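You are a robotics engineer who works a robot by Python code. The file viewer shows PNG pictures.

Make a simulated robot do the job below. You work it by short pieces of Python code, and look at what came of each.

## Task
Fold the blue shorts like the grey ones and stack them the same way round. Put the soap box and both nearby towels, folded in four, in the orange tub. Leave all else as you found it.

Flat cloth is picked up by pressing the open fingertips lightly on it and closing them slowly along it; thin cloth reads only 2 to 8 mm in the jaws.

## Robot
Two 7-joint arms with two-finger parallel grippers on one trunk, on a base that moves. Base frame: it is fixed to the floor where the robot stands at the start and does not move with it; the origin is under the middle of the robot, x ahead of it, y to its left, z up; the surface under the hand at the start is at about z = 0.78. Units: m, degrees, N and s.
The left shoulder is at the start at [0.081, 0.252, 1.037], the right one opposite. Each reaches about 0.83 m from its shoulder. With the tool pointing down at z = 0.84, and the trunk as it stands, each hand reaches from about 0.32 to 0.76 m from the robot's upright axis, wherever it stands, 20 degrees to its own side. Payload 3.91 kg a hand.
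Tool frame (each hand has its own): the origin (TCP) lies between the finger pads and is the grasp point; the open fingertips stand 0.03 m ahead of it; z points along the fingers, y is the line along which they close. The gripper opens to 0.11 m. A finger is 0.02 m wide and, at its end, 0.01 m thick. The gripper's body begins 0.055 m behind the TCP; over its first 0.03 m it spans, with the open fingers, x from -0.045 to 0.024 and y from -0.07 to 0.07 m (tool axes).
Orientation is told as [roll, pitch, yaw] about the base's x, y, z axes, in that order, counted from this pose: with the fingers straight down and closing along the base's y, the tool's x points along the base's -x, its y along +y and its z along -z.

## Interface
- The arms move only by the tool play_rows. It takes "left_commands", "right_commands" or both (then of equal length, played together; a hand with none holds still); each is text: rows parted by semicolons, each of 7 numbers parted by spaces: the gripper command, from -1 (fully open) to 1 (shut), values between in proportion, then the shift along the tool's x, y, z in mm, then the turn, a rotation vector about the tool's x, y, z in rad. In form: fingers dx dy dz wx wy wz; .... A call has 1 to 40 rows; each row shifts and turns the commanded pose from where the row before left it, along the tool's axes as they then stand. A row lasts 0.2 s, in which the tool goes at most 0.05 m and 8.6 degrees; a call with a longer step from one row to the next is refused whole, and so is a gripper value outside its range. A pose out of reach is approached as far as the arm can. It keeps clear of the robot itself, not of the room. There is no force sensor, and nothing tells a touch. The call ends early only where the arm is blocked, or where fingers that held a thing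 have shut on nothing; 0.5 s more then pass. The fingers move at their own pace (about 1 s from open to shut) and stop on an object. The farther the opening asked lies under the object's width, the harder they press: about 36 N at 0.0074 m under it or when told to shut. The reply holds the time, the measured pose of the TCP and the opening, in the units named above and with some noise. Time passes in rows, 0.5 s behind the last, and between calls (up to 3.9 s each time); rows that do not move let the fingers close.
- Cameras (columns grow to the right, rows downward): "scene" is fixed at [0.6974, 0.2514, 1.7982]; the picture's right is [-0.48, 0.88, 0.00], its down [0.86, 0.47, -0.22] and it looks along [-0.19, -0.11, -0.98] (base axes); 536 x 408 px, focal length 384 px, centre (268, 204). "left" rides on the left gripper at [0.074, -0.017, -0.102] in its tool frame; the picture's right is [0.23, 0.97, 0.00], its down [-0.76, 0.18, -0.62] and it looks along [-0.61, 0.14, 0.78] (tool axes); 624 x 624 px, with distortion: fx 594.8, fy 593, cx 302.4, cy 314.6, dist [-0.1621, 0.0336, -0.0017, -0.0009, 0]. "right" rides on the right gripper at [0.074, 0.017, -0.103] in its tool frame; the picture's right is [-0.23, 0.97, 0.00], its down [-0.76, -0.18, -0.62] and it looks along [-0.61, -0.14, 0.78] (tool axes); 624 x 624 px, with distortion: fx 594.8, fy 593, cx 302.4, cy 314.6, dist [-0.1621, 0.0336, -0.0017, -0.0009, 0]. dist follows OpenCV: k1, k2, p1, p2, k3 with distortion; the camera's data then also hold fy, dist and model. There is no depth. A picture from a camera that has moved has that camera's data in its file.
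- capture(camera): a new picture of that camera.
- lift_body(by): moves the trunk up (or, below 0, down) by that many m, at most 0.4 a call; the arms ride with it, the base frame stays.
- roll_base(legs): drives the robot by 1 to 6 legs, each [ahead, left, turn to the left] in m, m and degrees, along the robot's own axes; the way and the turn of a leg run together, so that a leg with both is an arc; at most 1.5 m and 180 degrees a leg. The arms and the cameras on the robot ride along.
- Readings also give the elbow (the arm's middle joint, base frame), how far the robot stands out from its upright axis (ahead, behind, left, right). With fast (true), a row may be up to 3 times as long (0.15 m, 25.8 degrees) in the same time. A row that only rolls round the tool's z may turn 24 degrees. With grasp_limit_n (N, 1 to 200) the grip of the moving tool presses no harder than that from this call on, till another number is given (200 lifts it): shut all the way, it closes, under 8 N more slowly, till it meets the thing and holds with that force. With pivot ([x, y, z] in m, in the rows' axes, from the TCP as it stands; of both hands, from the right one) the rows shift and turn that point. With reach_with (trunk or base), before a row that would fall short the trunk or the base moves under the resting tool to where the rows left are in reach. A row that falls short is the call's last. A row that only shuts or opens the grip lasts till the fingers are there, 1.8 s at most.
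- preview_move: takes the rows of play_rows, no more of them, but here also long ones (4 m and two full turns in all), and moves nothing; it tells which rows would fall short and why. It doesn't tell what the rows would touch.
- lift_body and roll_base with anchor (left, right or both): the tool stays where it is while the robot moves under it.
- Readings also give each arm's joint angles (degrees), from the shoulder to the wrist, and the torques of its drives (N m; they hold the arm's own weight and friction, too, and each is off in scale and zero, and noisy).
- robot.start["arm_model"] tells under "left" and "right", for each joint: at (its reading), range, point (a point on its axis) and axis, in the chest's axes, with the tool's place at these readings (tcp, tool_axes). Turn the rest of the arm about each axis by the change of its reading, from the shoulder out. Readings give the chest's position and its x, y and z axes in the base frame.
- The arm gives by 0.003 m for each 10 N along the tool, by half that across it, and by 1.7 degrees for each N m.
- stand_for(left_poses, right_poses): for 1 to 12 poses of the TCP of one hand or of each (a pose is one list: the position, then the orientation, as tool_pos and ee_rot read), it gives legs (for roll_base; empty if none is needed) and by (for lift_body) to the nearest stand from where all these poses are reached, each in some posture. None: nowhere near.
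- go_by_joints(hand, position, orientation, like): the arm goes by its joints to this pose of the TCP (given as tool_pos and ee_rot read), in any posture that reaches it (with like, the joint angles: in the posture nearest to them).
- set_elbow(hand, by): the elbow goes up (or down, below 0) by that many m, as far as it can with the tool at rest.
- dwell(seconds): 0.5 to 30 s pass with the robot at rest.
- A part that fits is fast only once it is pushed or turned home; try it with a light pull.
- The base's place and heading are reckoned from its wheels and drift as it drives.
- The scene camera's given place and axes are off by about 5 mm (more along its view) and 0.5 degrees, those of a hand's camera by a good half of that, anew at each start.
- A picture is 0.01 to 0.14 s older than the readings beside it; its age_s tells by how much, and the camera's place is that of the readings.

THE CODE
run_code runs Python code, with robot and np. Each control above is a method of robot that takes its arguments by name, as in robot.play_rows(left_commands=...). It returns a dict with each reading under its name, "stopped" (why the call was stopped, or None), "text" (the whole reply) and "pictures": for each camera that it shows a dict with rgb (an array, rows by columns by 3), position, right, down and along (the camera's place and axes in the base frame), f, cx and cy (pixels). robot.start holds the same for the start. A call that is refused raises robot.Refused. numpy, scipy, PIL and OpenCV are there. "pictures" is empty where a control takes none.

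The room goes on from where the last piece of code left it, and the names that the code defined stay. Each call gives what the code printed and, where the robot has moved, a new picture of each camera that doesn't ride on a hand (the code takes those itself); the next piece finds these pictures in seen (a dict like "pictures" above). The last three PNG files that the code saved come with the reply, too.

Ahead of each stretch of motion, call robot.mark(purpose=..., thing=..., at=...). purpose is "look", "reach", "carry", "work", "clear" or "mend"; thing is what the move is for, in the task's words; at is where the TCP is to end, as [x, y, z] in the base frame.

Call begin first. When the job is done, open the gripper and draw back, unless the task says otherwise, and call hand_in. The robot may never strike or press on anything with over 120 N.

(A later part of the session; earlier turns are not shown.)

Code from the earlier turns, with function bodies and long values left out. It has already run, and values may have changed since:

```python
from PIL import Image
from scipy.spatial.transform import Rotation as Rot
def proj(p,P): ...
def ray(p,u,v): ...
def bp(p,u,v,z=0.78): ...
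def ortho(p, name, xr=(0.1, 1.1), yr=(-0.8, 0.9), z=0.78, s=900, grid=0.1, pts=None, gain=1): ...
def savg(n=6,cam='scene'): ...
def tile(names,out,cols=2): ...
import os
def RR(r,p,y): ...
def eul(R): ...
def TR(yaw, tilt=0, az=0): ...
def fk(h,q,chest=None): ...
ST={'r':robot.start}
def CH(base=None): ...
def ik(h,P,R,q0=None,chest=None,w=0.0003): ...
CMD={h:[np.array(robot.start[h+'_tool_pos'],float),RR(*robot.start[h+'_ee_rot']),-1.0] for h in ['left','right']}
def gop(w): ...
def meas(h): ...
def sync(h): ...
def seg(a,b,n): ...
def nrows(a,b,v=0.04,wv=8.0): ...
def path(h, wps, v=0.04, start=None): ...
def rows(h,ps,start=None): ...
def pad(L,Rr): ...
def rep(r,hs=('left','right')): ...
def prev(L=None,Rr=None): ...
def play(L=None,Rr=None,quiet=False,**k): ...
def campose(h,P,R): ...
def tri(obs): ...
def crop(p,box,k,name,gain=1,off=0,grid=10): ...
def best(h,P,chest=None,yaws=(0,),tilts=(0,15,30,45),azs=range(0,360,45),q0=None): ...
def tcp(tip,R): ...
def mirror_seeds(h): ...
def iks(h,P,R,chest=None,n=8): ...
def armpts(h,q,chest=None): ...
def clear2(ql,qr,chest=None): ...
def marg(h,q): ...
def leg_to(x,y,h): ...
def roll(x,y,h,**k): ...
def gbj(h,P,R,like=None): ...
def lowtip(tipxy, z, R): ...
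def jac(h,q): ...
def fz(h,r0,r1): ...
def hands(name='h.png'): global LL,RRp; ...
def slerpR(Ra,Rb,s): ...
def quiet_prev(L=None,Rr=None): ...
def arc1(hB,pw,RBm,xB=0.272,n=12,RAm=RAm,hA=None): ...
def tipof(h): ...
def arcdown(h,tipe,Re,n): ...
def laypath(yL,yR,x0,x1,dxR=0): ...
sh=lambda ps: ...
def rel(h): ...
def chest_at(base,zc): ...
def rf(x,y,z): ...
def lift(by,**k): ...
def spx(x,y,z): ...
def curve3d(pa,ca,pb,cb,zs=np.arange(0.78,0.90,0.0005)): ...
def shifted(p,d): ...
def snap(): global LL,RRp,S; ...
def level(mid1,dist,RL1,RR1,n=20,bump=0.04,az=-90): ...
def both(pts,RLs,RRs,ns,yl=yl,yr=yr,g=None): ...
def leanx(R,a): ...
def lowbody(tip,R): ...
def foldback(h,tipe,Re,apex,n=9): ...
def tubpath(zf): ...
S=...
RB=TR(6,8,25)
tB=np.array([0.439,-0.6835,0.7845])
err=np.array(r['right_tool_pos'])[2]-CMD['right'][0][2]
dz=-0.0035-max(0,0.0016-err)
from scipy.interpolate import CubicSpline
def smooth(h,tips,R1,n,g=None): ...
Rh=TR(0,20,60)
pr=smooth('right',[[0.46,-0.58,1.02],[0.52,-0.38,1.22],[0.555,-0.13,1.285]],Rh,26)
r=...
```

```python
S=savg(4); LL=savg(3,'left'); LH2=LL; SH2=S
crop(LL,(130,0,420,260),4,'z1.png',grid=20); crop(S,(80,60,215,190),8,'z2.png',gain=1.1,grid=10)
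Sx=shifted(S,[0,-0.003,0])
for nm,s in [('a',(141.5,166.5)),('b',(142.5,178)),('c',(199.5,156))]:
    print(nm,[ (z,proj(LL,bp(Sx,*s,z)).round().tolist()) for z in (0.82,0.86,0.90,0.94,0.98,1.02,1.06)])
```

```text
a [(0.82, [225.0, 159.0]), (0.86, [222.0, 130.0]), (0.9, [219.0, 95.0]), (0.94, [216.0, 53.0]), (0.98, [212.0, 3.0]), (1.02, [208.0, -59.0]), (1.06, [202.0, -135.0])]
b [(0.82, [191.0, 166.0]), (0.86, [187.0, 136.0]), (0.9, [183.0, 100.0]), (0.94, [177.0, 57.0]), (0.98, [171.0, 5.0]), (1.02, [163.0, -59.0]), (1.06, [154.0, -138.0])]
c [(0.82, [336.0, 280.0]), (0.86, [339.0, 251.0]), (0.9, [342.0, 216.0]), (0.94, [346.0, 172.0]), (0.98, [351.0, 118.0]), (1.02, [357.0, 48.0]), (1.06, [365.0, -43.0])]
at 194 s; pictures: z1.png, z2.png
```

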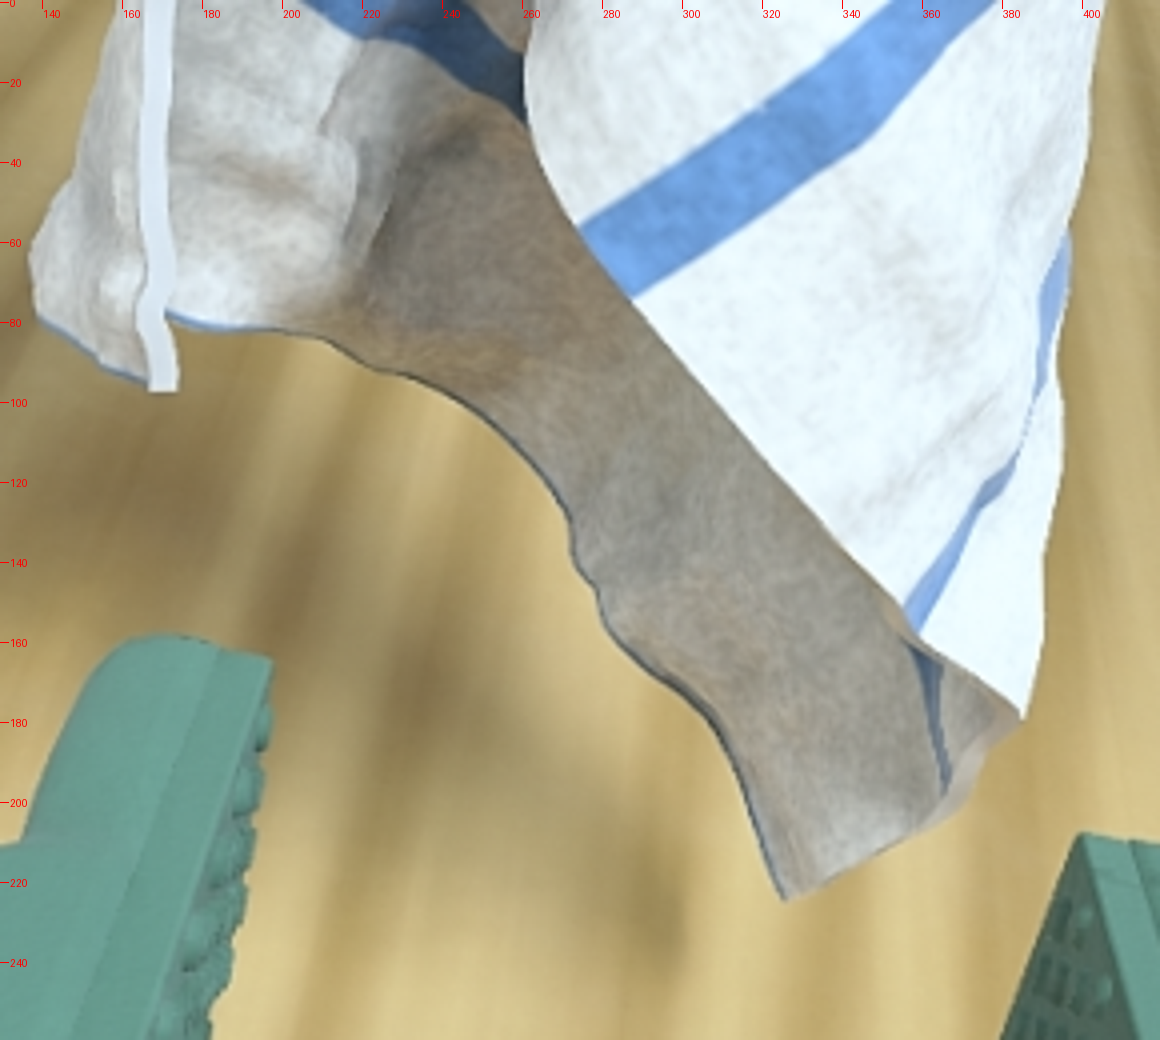

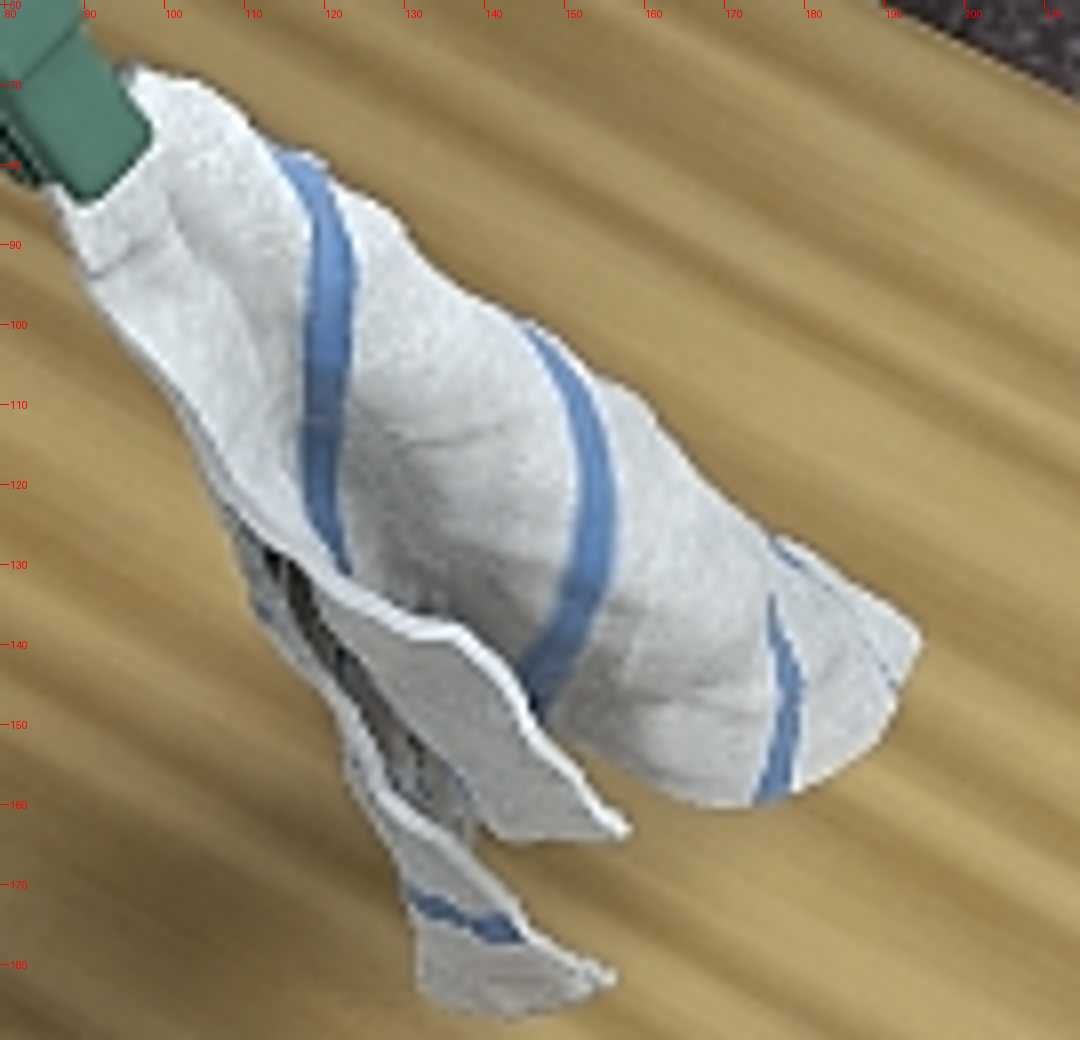

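```python
S=savg(3); LL=savg(2,'left')
crop(LL,(110,0,250,120),7,'z1.png',grid=10); crop(S,(115,140,175,200),15,'z2.png',gain=1.1,grid=5)
print((np.abs(LL['rgb'].astype(int)-LH2['rgb']).max(2)>50).sum())
print('b',tri([(shifted(SH2,[0,-0.003,0]),156,181.5),(LH2,170,96)]),'c',tri([(shifted(SH2,[0,-0.003,0]),194.5,139.5),(LH2,385,178)]))
```

```text
0
b (array([ 0.6072, -0.1013,  0.9296]), [0.0034, 0.0034]) c (array([ 0.4685, -0.0831,  0.9151]), [0.0017, 0.0017])
at 194 s; pictures: z1.png, z2.png
```

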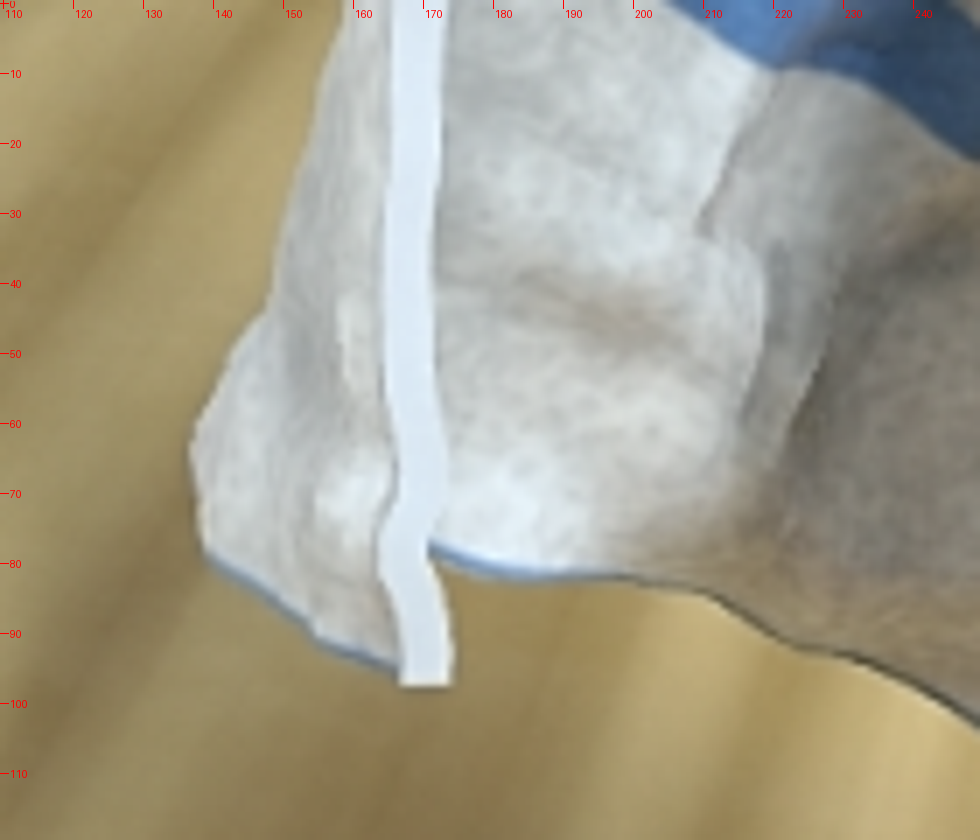

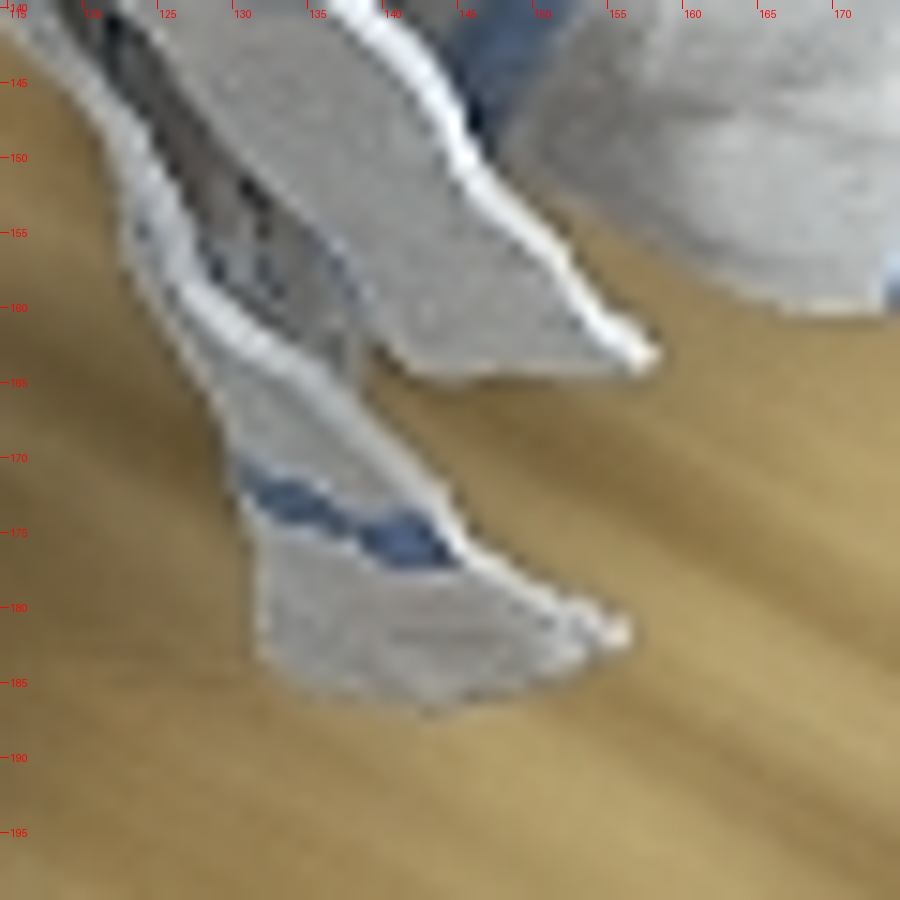

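```python
RLg=TR(98,78,-82); tg=np.array([0.610,-0.122,0.940])
pl=path('left',[(tcp(tg-0.09*RLg[:,2],RLg),RLg,gop(0.044),5),(tcp(tg-0.03*RLg[:,2],RLg),RLg,None,3)])
if 'every row' in prev(pl):
    robot.mark(purpose='reach',thing='striped towel',at=tcp(tg,RLg).tolist())
    play(pl); snap(); crop(S,(120,140,210,220),10,'z2.png',gain=1.1,grid=5); crop(LL,(150,60,450,300),4,'z1.png',grid=20)
```

```text
every row is in reach
t 196.2 stopped None base [0.0163, -0.0189, -0.4] chest [0.0143, -0.0183, 1.2489]
  left [0.6017, -0.0631, 0.9525] [-1.6, 78.0, 96.3] open 0.0442 err mm [-0.1  0.8  0. ] 
     q [71.0, 12.4, -77.0, 48.8, -28.4, 44.1, -99.4] tau [18.14, -1.71, 6.44, 2.34, 0.63, 0.2, 0.0] elb [0.3249, 0.2749, 1.0841]
at 197 s; pictures: scene, h.png, z2.png, z1.png
```

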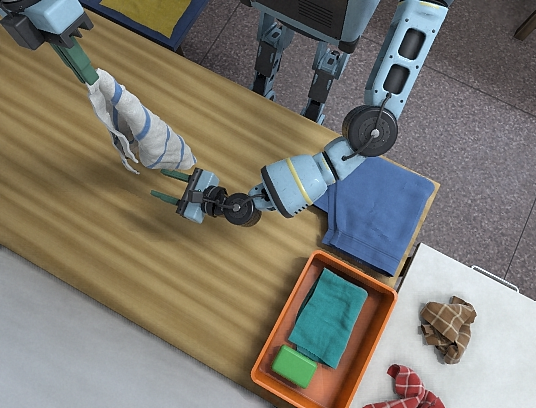

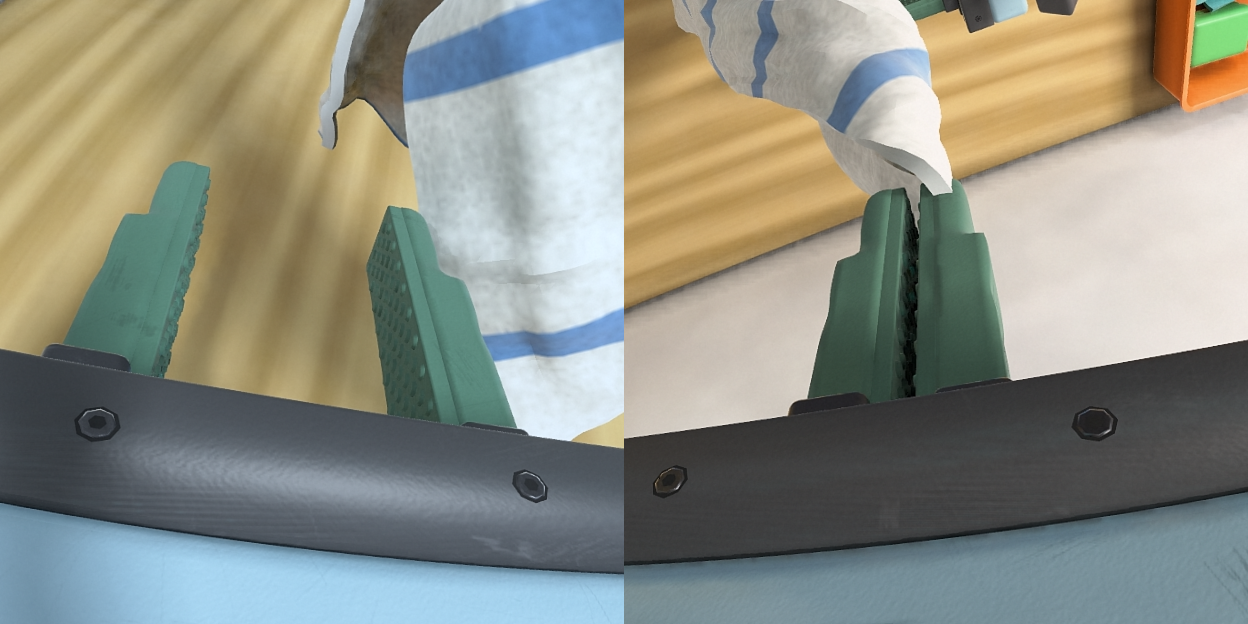

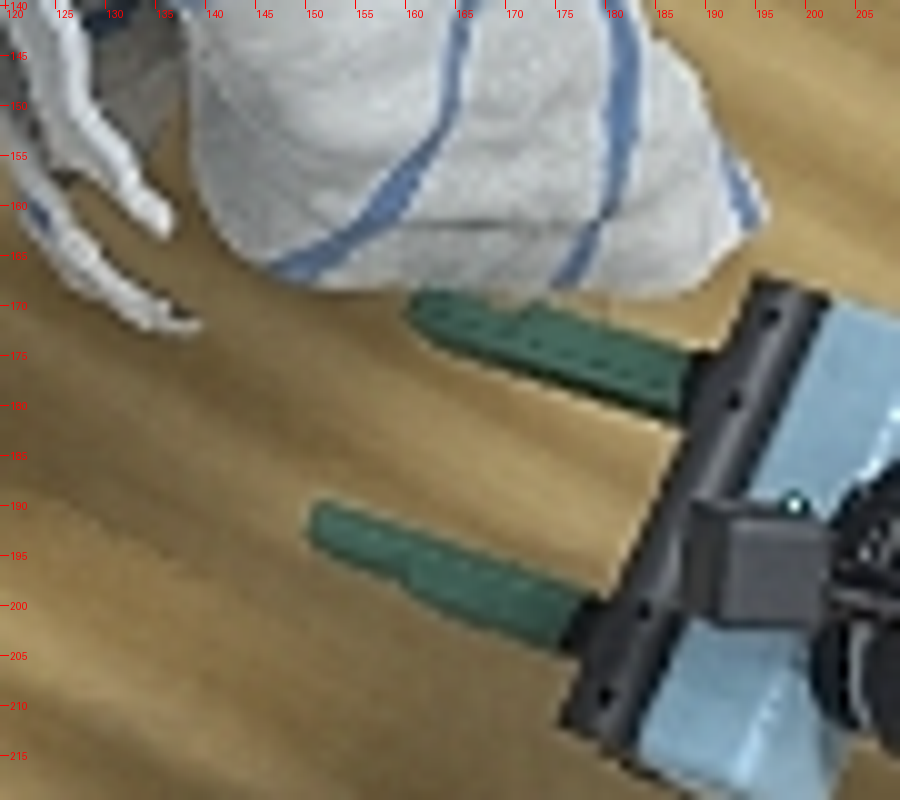

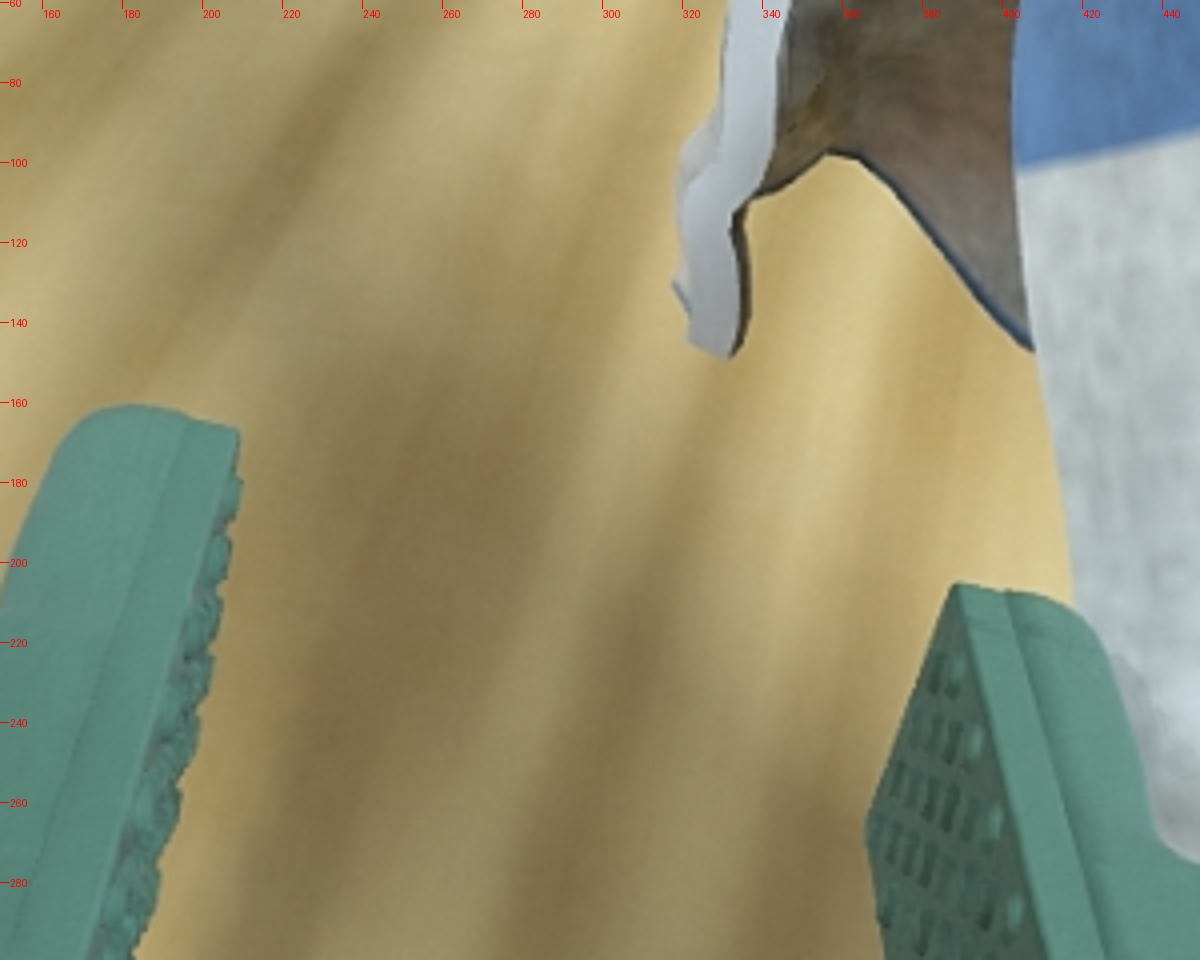

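```python
for i in range(3):
    r=robot.dwell(seconds=1.5); ST['r']=r
    p=savg(1,'left'); 
    Image.fromarray(p['rgb'][0:330,150:550]).save(f'w{i}.png')
tile(['w0.png','w1.png','w2.png'],'t.png',cols=3)
for i in range(3): os.remove(f'w{i}.png')
S=savg(1); LL=savg(1,'left'); crop(S,(120,140,210,220),10,'z2.png',gain=1.1,grid=5); crop(LL,(150,60,450,300),4,'z1.png',grid=20)
```

```text
at 205 s; pictures: scene, t.png, z2.png, z1.png
```

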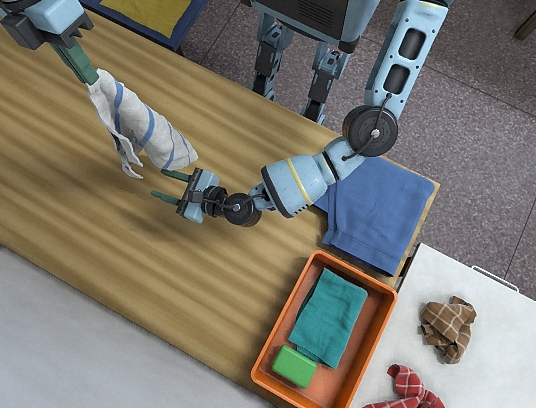

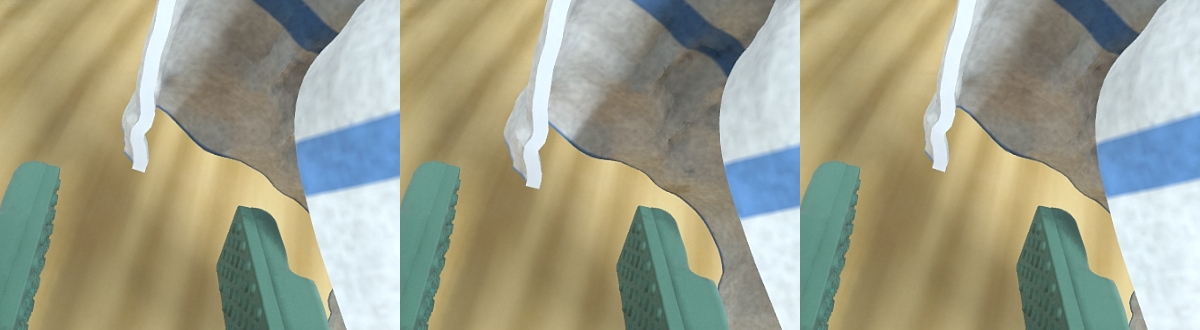

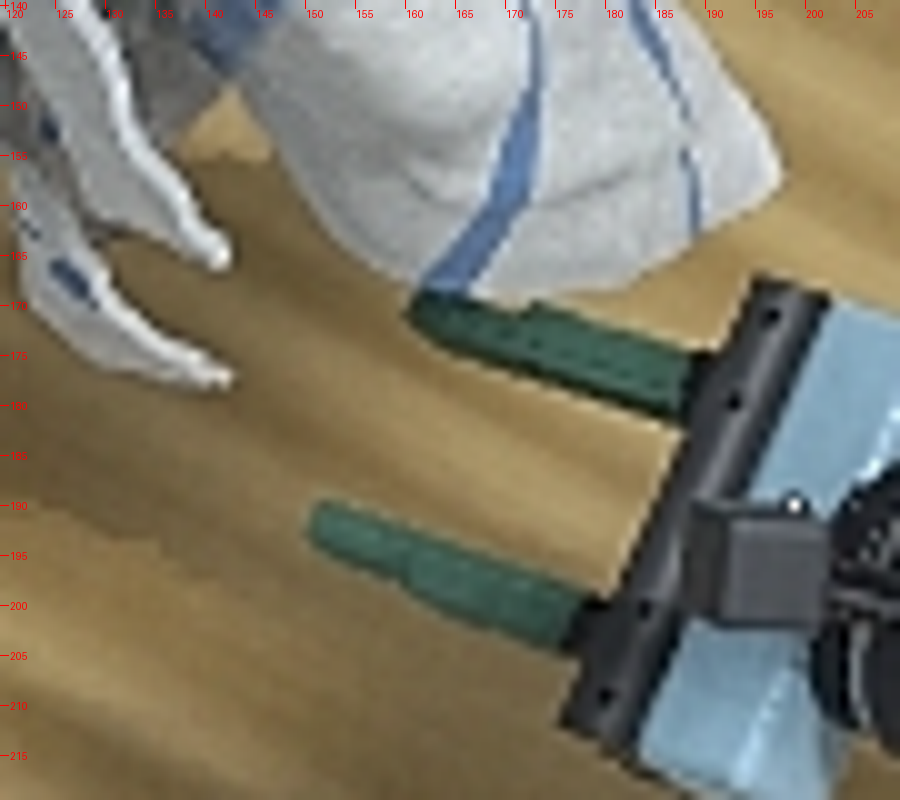

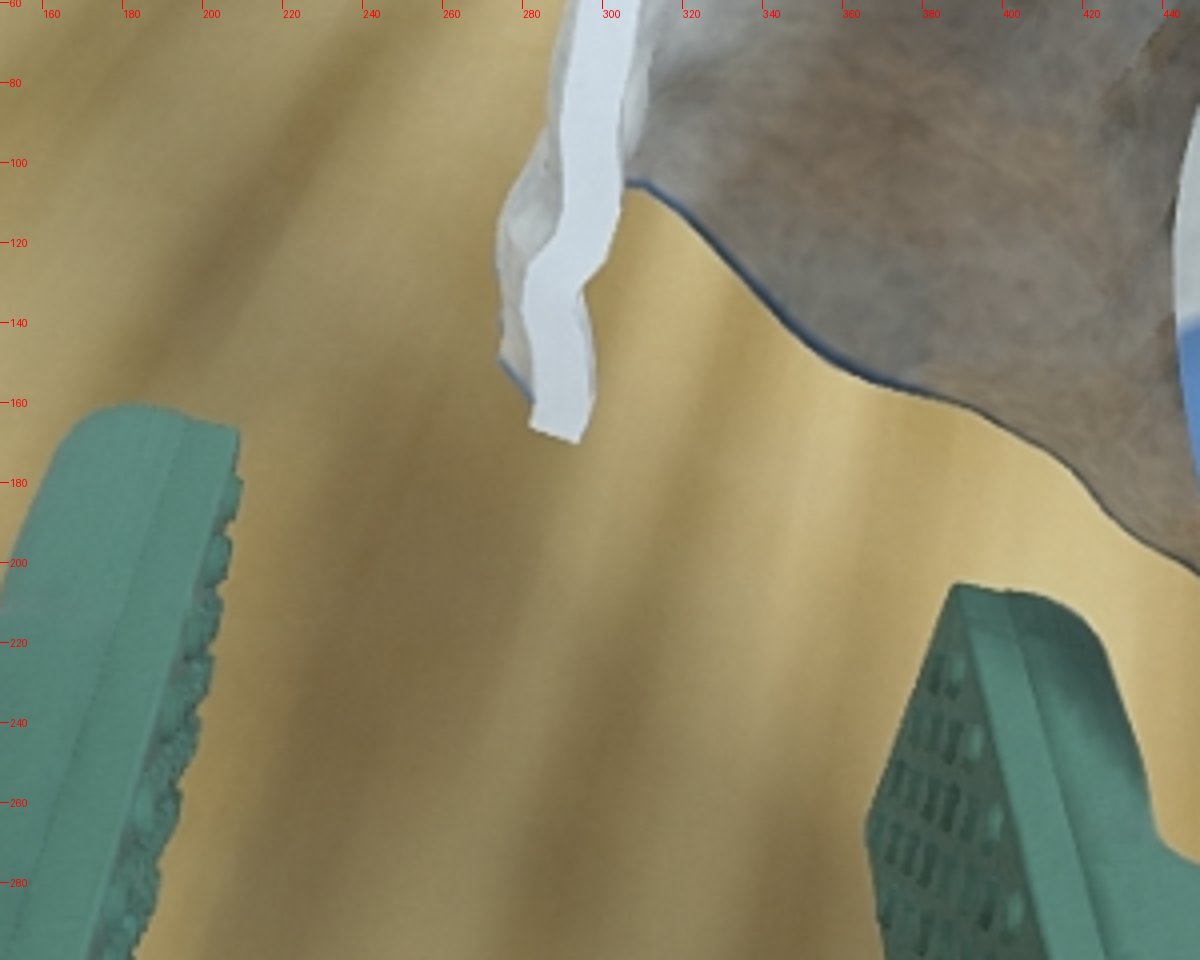

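```python
X,_=tri([(shifted(S,[0,-0.003,0]),142.5,177.5),(LL,288,168)]); print(X)
RLg=TR(96,76,-84)
tg=np.array([X[0]+0.002,X[1]-0.017,X[2]+0.010])
pl=path('left',[(tcp(tg,RLg),RLg,gop(0.04),5)])
if 'every row' in prev(pl):
    robot.mark(purpose='reach',thing='striped towel',at=tcp(tg,RLg).tolist())
    play(pl); snap(); crop(S,(110,135,200,215),10,'z2.png',gain=1.1,grid=5); crop(LL,(150,100,450,340),4,'z1.png',grid=20)
```

```text
[ 0.6133 -0.1353  0.929 ]
every row is in reach
t 206.8 stopped None base [0.0163, -0.019, -0.4] chest [0.0144, -0.0188, 1.2489]
  left [0.6121, -0.1231, 0.9459] [0.1, 76.4, 96.3] open 0.041 err mm [-0.2  0.3 -0.4] 
     q [73.6, -2.9, -76.5, 27.1, -29.1, 50.9, -102.2] tau [18.39, -2.83, 3.9, 2.62, 0.58, 0.3, -0.05] elb [0.3311, 0.1859, 1.098]
at 207 s; pictures: scene, h.png, z2.png, z1.png
```

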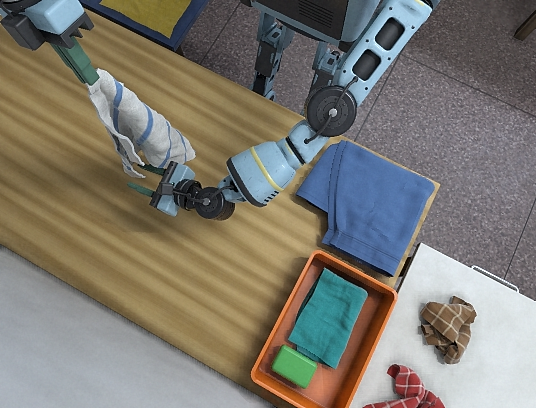

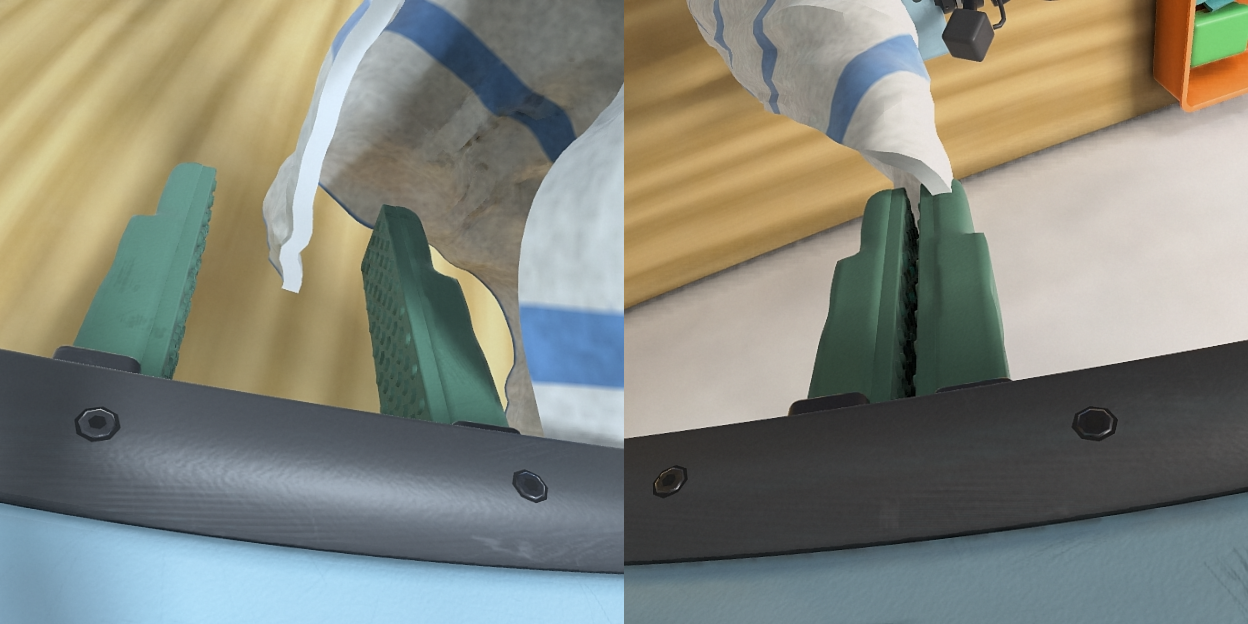

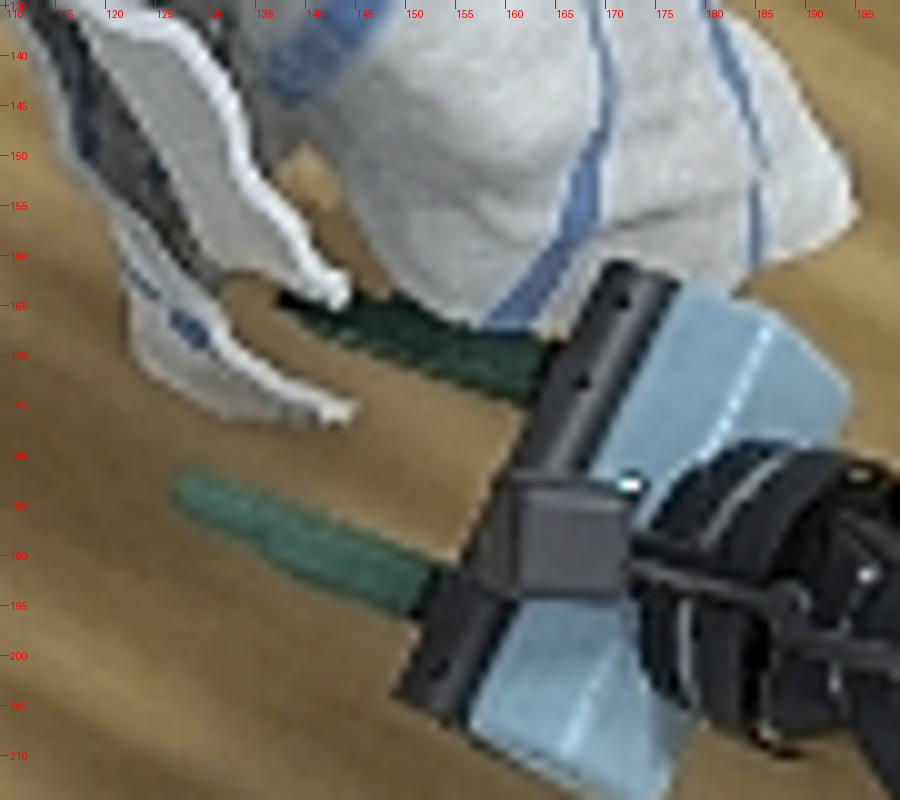

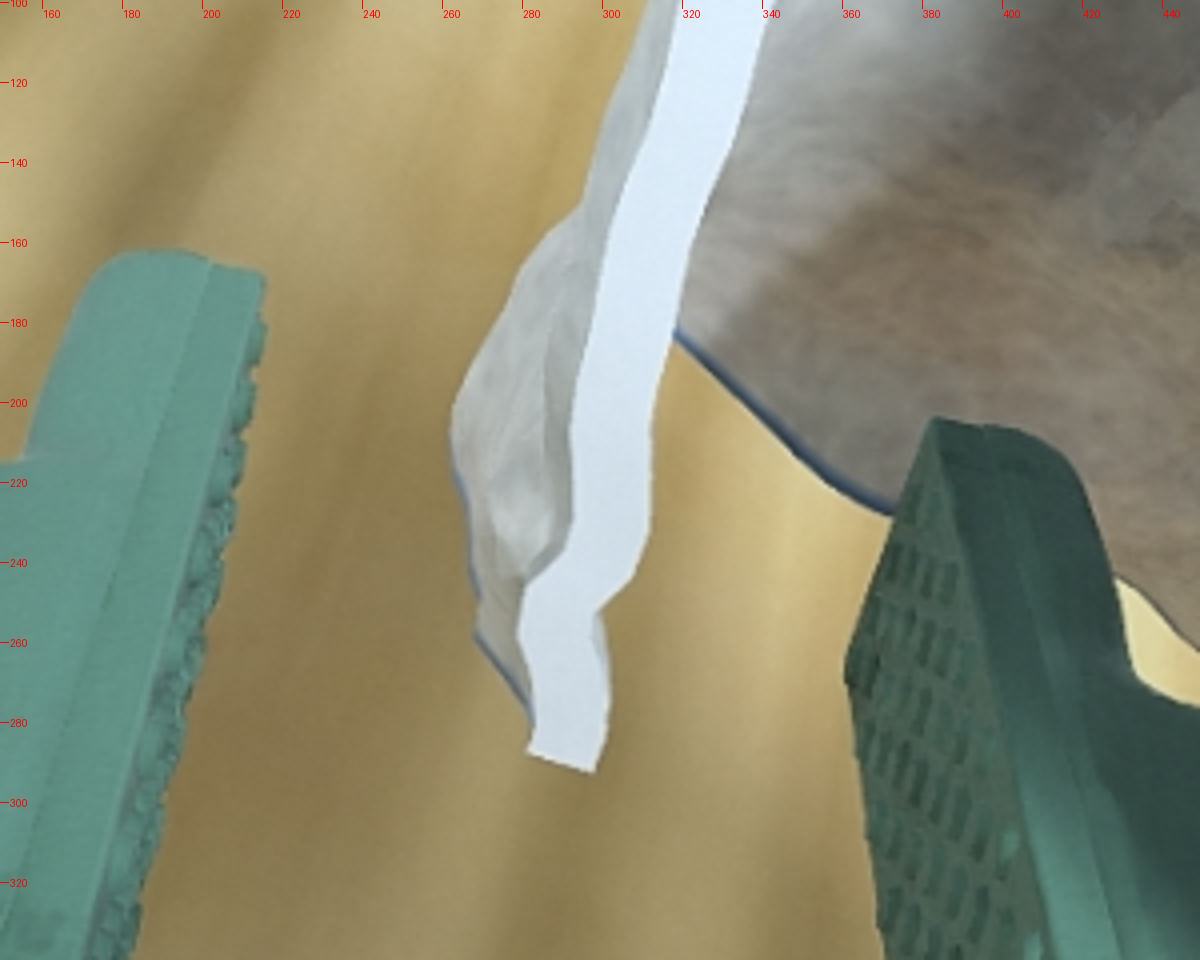

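```python
play(path('left',[(None,None,1.0,1)]))
snap(); print(np.linalg.norm(tipof('left')-tipof('right'))); crop(S,(110,135,200,215),10,'z2.png',gain=1.1,grid=5)
```

```text
t 209.0 stopped None base [0.0164, -0.019, -0.4] chest [0.0145, -0.0187, 1.2489]
  left [0.6122, -0.1228, 0.9463] [0.1, 76.3, 96.3] open 0.0026 err mm [-0.1  0.6  0. ] 
     q [73.6, -2.7, -76.6, 27.5, -29.1, 50.6, -102.0] tau [18.51, -3.91, 4.1, 2.12, 0.59, 0.3, -0.04] elb [0.331, 0.187, 1.0979]
0.35192240622046206
at 209 s; pictures: scene, h.png, z2.png
```

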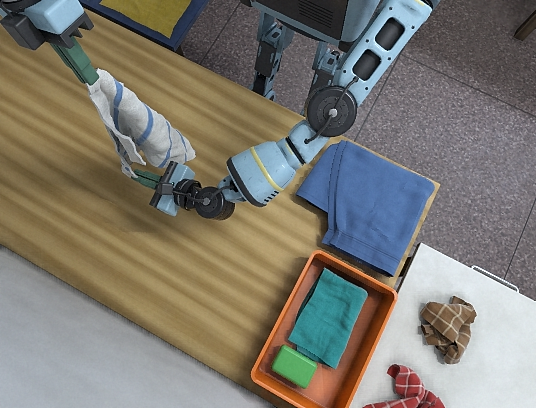

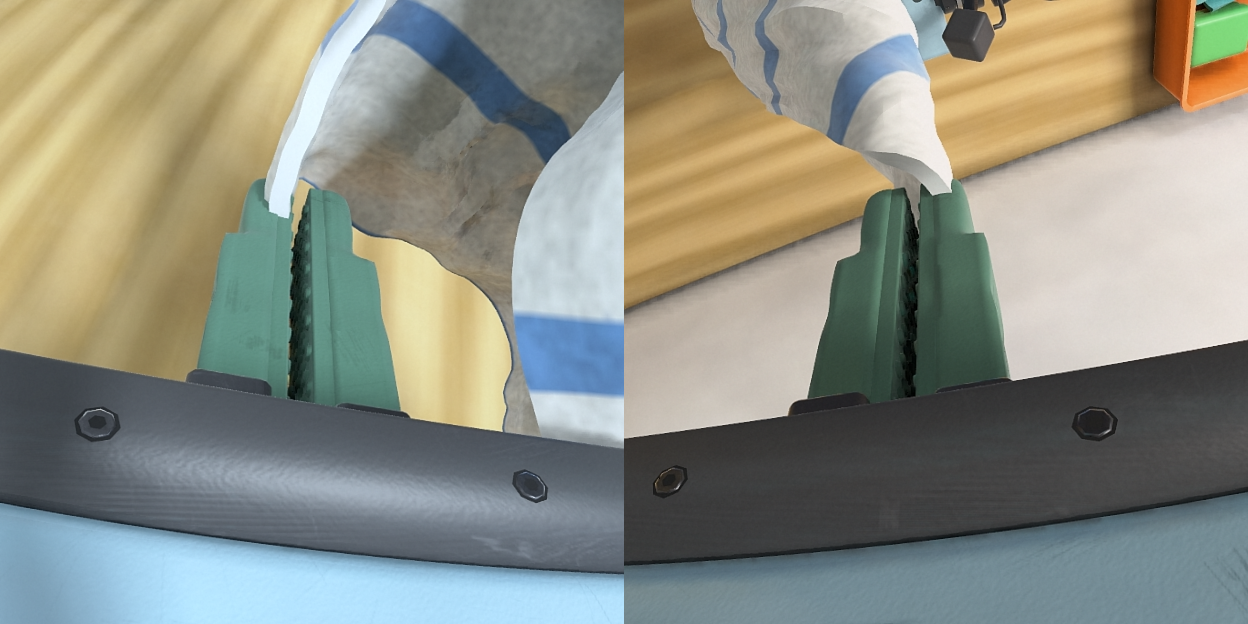

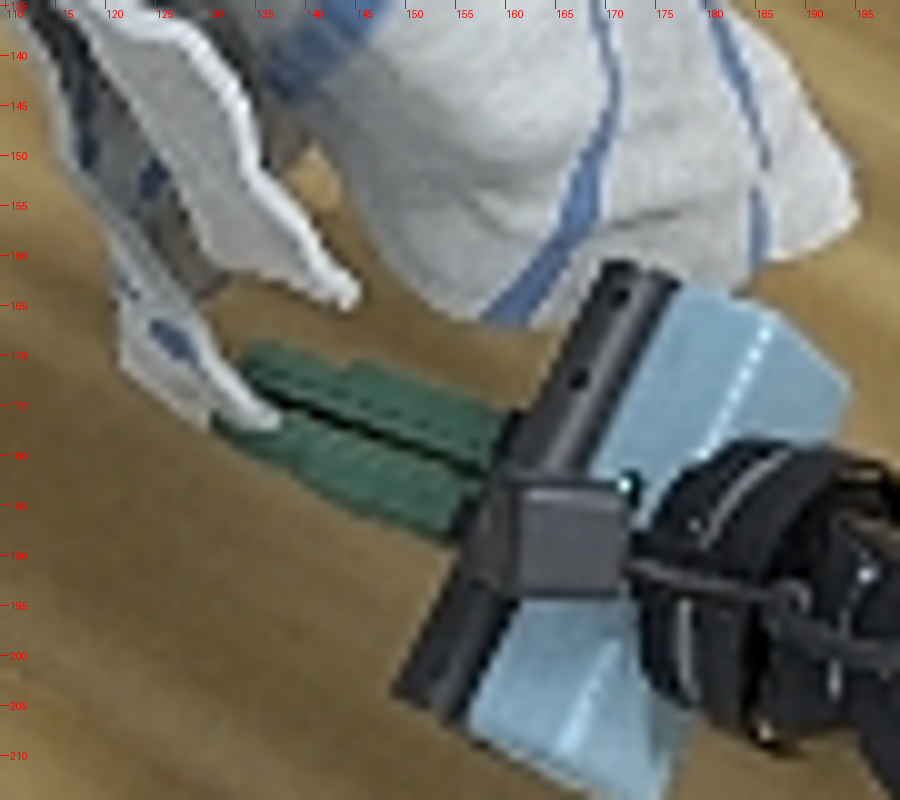

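```python
def level2(mid1,dist,RL1,yaw1,tilt1,n=30,bump=0.04):
    tl,tr=tipof('left'),tipof('right'); m0=(tl+tr)/2; d0=np.linalg.norm(tr-tl); u0=(tr-tl)/d0
    u1=np.array([0,-1.,0]); ax=np.cross(u0,u1); an=np.arccos(np.clip(u0@u1,-1,1)); ax=ax/np.linalg.norm(ax)
    pl=[];pr=[]; v0=np.array([np.cos(np.radians(60)),np.sin(np.radians(60))])*20; v1=np.array(tilt1,float)
    for k in range(1,n+1):
        x=k/n; s=0.5-0.5*np.cos(np.pi*x**1.25)
        m=m0+(np.array(mid1)-m0)*s+[0,0,bump*np.sin(np.pi*s)]; u=Rot.from_rotvec(ax*an*s).apply(u0); d=d0+(dist-d0)*s-0.03*np.sin(np.pi*x)
        v=v0+(v1-v0)*s
        Rl=slerpR(CMD['left'][1],RL1,s); Rr=TR(min(yaw1,8.2*k),np.linalg.norm(v),np.degrees(np.arctan2(v[1],v[0])))
        pl.append((tcp(m-u*d/2,Rl),Rl,1.0)); pr.append((tcp(m+u*d/2,Rr),Rr,1.0))
    return pl,pr
def track(h,ps):
    q=np.array(ST['r'][h+'_joint angles']); o=[]
    for p in ps:
        q,e,a=ik(h,p[0],p[1],q0=q); o.append(np.r_[q.round(),round(e*1000),round(a)])
    return np.array(o).astype(int)
RL1=TR(90,15,-90)
pl,pr=level2([0.38,-0.075,1.09],0.35,RL1,210,[0,5])
RR1=pr[-1][1]
fut=path('right',[(tcp([0.39,-0.25,1.045],RR1),RR1,None,1),(tcp([0.58,-0.25,0.88],leanx(RR1,15)),leanx(RR1,15),None,6),(tcp([0.42,-0.25,0.80],leanx(RR1,15)),leanx(RR1,15),None,4)],start=pr[-1])
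print(track('right',pr+fut)[[0,5,10,15,20,25,29,30,33,36,38,-1]])
prev(pl,pr)
```

```text
[[ 114   24  -65   74   96 -102   46    0    0]
 [ 113   26  -64   76   96 -103    5    0    0]
 [ 113   30  -62   82   98 -108  -33    0    0]
 [ 110   38  -59   93  102 -112  -70    0    0]
 [ 101   47  -58  109  102 -111 -107    0    0]
 [  90   53  -59  121   97 -106 -142    0    0]
 [  87   54  -61  124   95 -104 -141    0    0]
 [  82   55  -64  123   89 -100 -144    0    0]
 [  77   49  -70  107   72  -88 -156    0    0]
 [  73   39  -73   85   62  -72 -166    0    0]
 [  65   47  -75  101   55  -70 -156    0    0]
 [  57   52  -78  113   44  -67 -146    0    0]]
every row is in reach
at 210 s; pictures: scene
```

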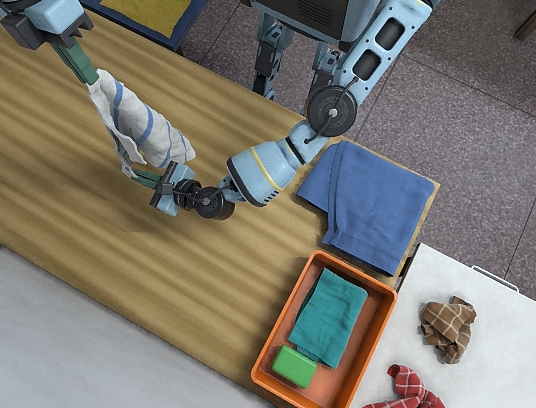

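```python
robot.mark(purpose='work',thing='striped towel',at=pl[-1][0].tolist())
play(pl[:18],pr[:18]); restL,restR=pl[18:],pr[18:]
snap(); crop(S,(60,20,320,240),4,'z1.png',gain=1.1,grid=0)
```

```text
t 213.6 stopped None base [0.0163, -0.019, -0.4] chest [0.0147, -0.0189, 1.2482]
  left [0.4901, 0.0343, 1.0537] [-1.3, 42.8, 91.9] open 0.0026 err mm [-0.9  0.7 -0.3] 
     q [117.3, 34.3, -120.7, 100.8, -46.6, 31.2, -49.9] tau [15.45, -1.33, 8.51, -3.28, 0.29, -0.25, -0.15] elb [0.319, 0.398, 1.3089]
  right [0.4526, -0.2298, 1.2774] [-11.5, -2.1, 148.0] open 0.0026 err mm [ 0.2 -0.7  0.7] 
     q [116.7, 44.9, -71.9, 99.3, 108.7, -104.5, -87.2] tau [14.93, -2.09, 9.01, -2.34, 0.12, 0.03, -0.07] elb [0.2769, -0.487, 1.321]
at 214 s; pictures: scene, h.png, z1.png
```

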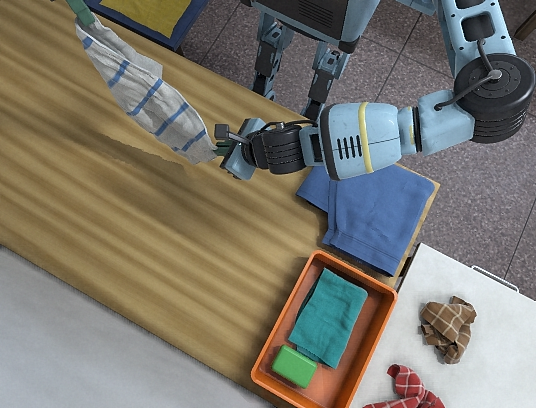

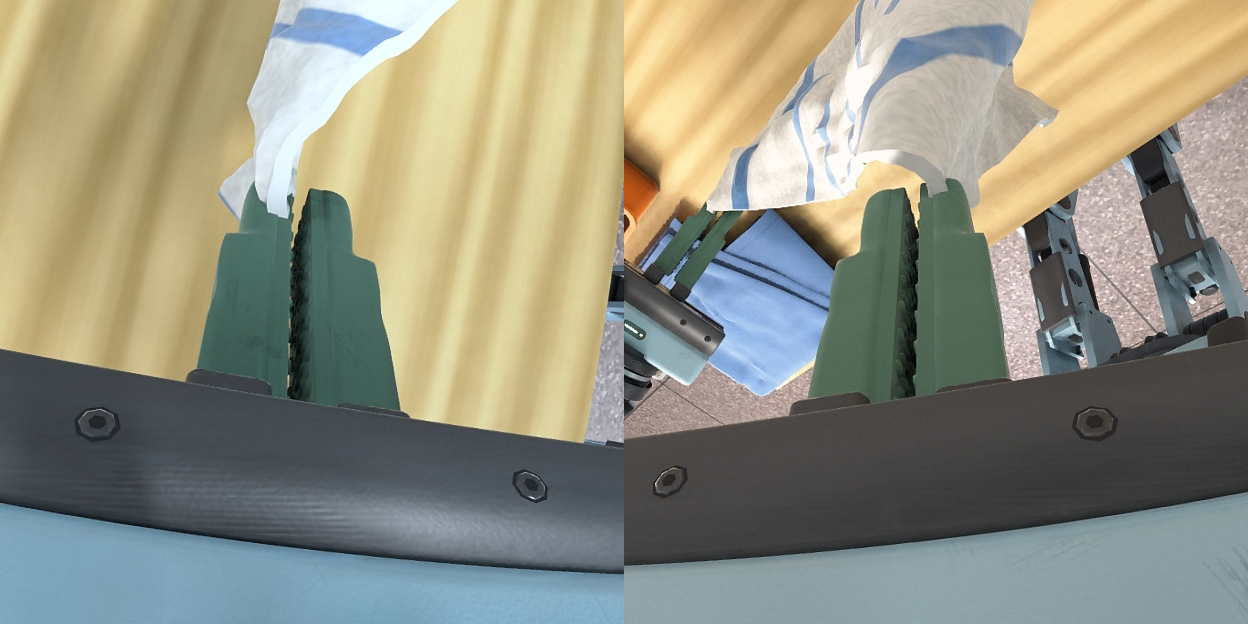

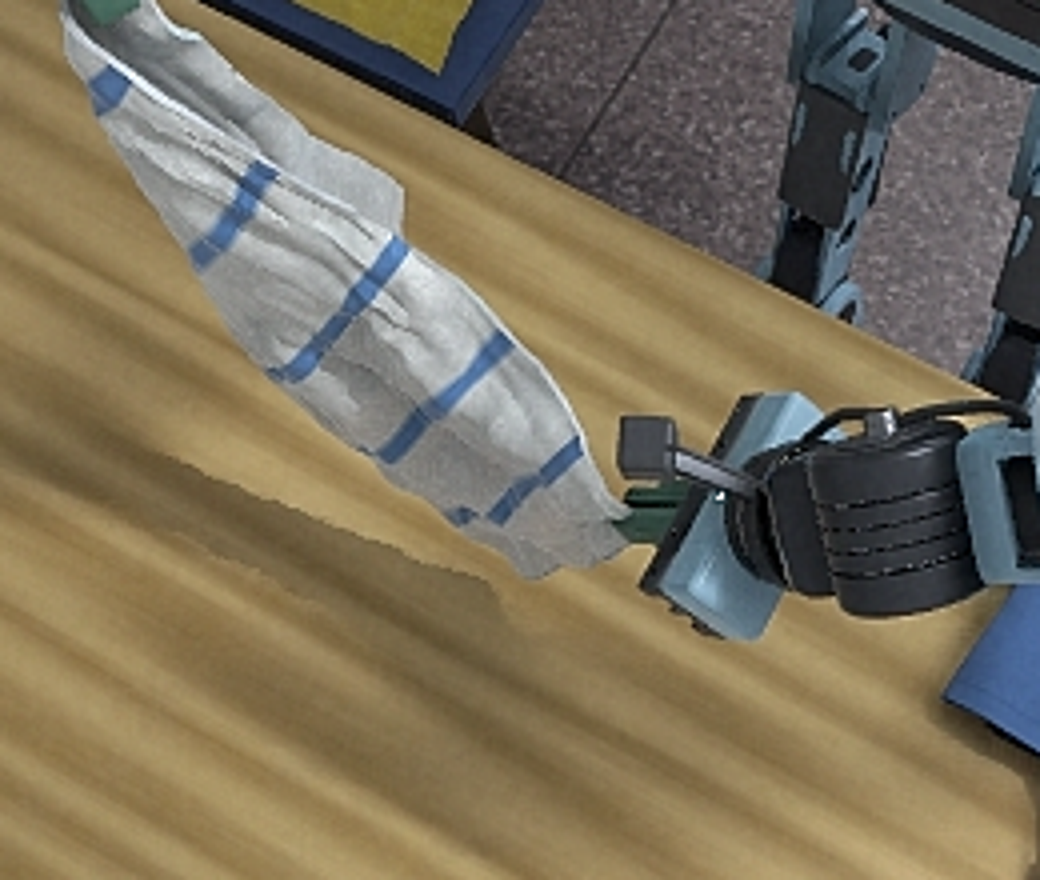

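```python
nr=[]
for k,p in enumerate(restR):
    extra=min(225,8.2*(19+k))-min(210,8.2*(19+k)); tip=p[0]+0.03*p[1][:,2]
    R=p[1]@Rot.from_euler('z',-extra,degrees=True).as_matrix(); nr.append((tcp(tip,R),R,1.0))
if 'every row' in prev(restL,nr):
    play(restL,nr)
    snap(); crop(S,(90,0,360,220),4,'z1.png',gain=1.1,grid=10)
```

```text
every row is in reach
t 220.2 stopped None base [0.0164, -0.0189, -0.4] chest [0.0145, -0.0188, 1.249]
  left [0.3792, 0.1078, 1.1189] [-0.1, 15.2, 89.8] open 0.0026 err mm [-0.8  0.  -0.1] 
     q [141.0, 38.7, -125.6, 123.4, -61.7, 53.6, -22.4] tau [11.31, -2.95, 6.97, -3.9, -0.06, -0.08, -0.17] elb [0.2581, 0.4209, 1.408]
  right [0.3806, -0.2523, 1.1205] [-3.7, 3.4, -135.2] open 0.0026 err mm [0.6 0.3 0.6] 
     q [97.7, 56.7, -73.5, 124.0, 98.3, -97.8, -157.1] tau [12.72, 0.34, 9.11, -1.43, 0.06, 0.01, -0.08] elb [0.2391, -0.534, 1.2412]
at 221 s; pictures: scene, h.png, z1.png
```

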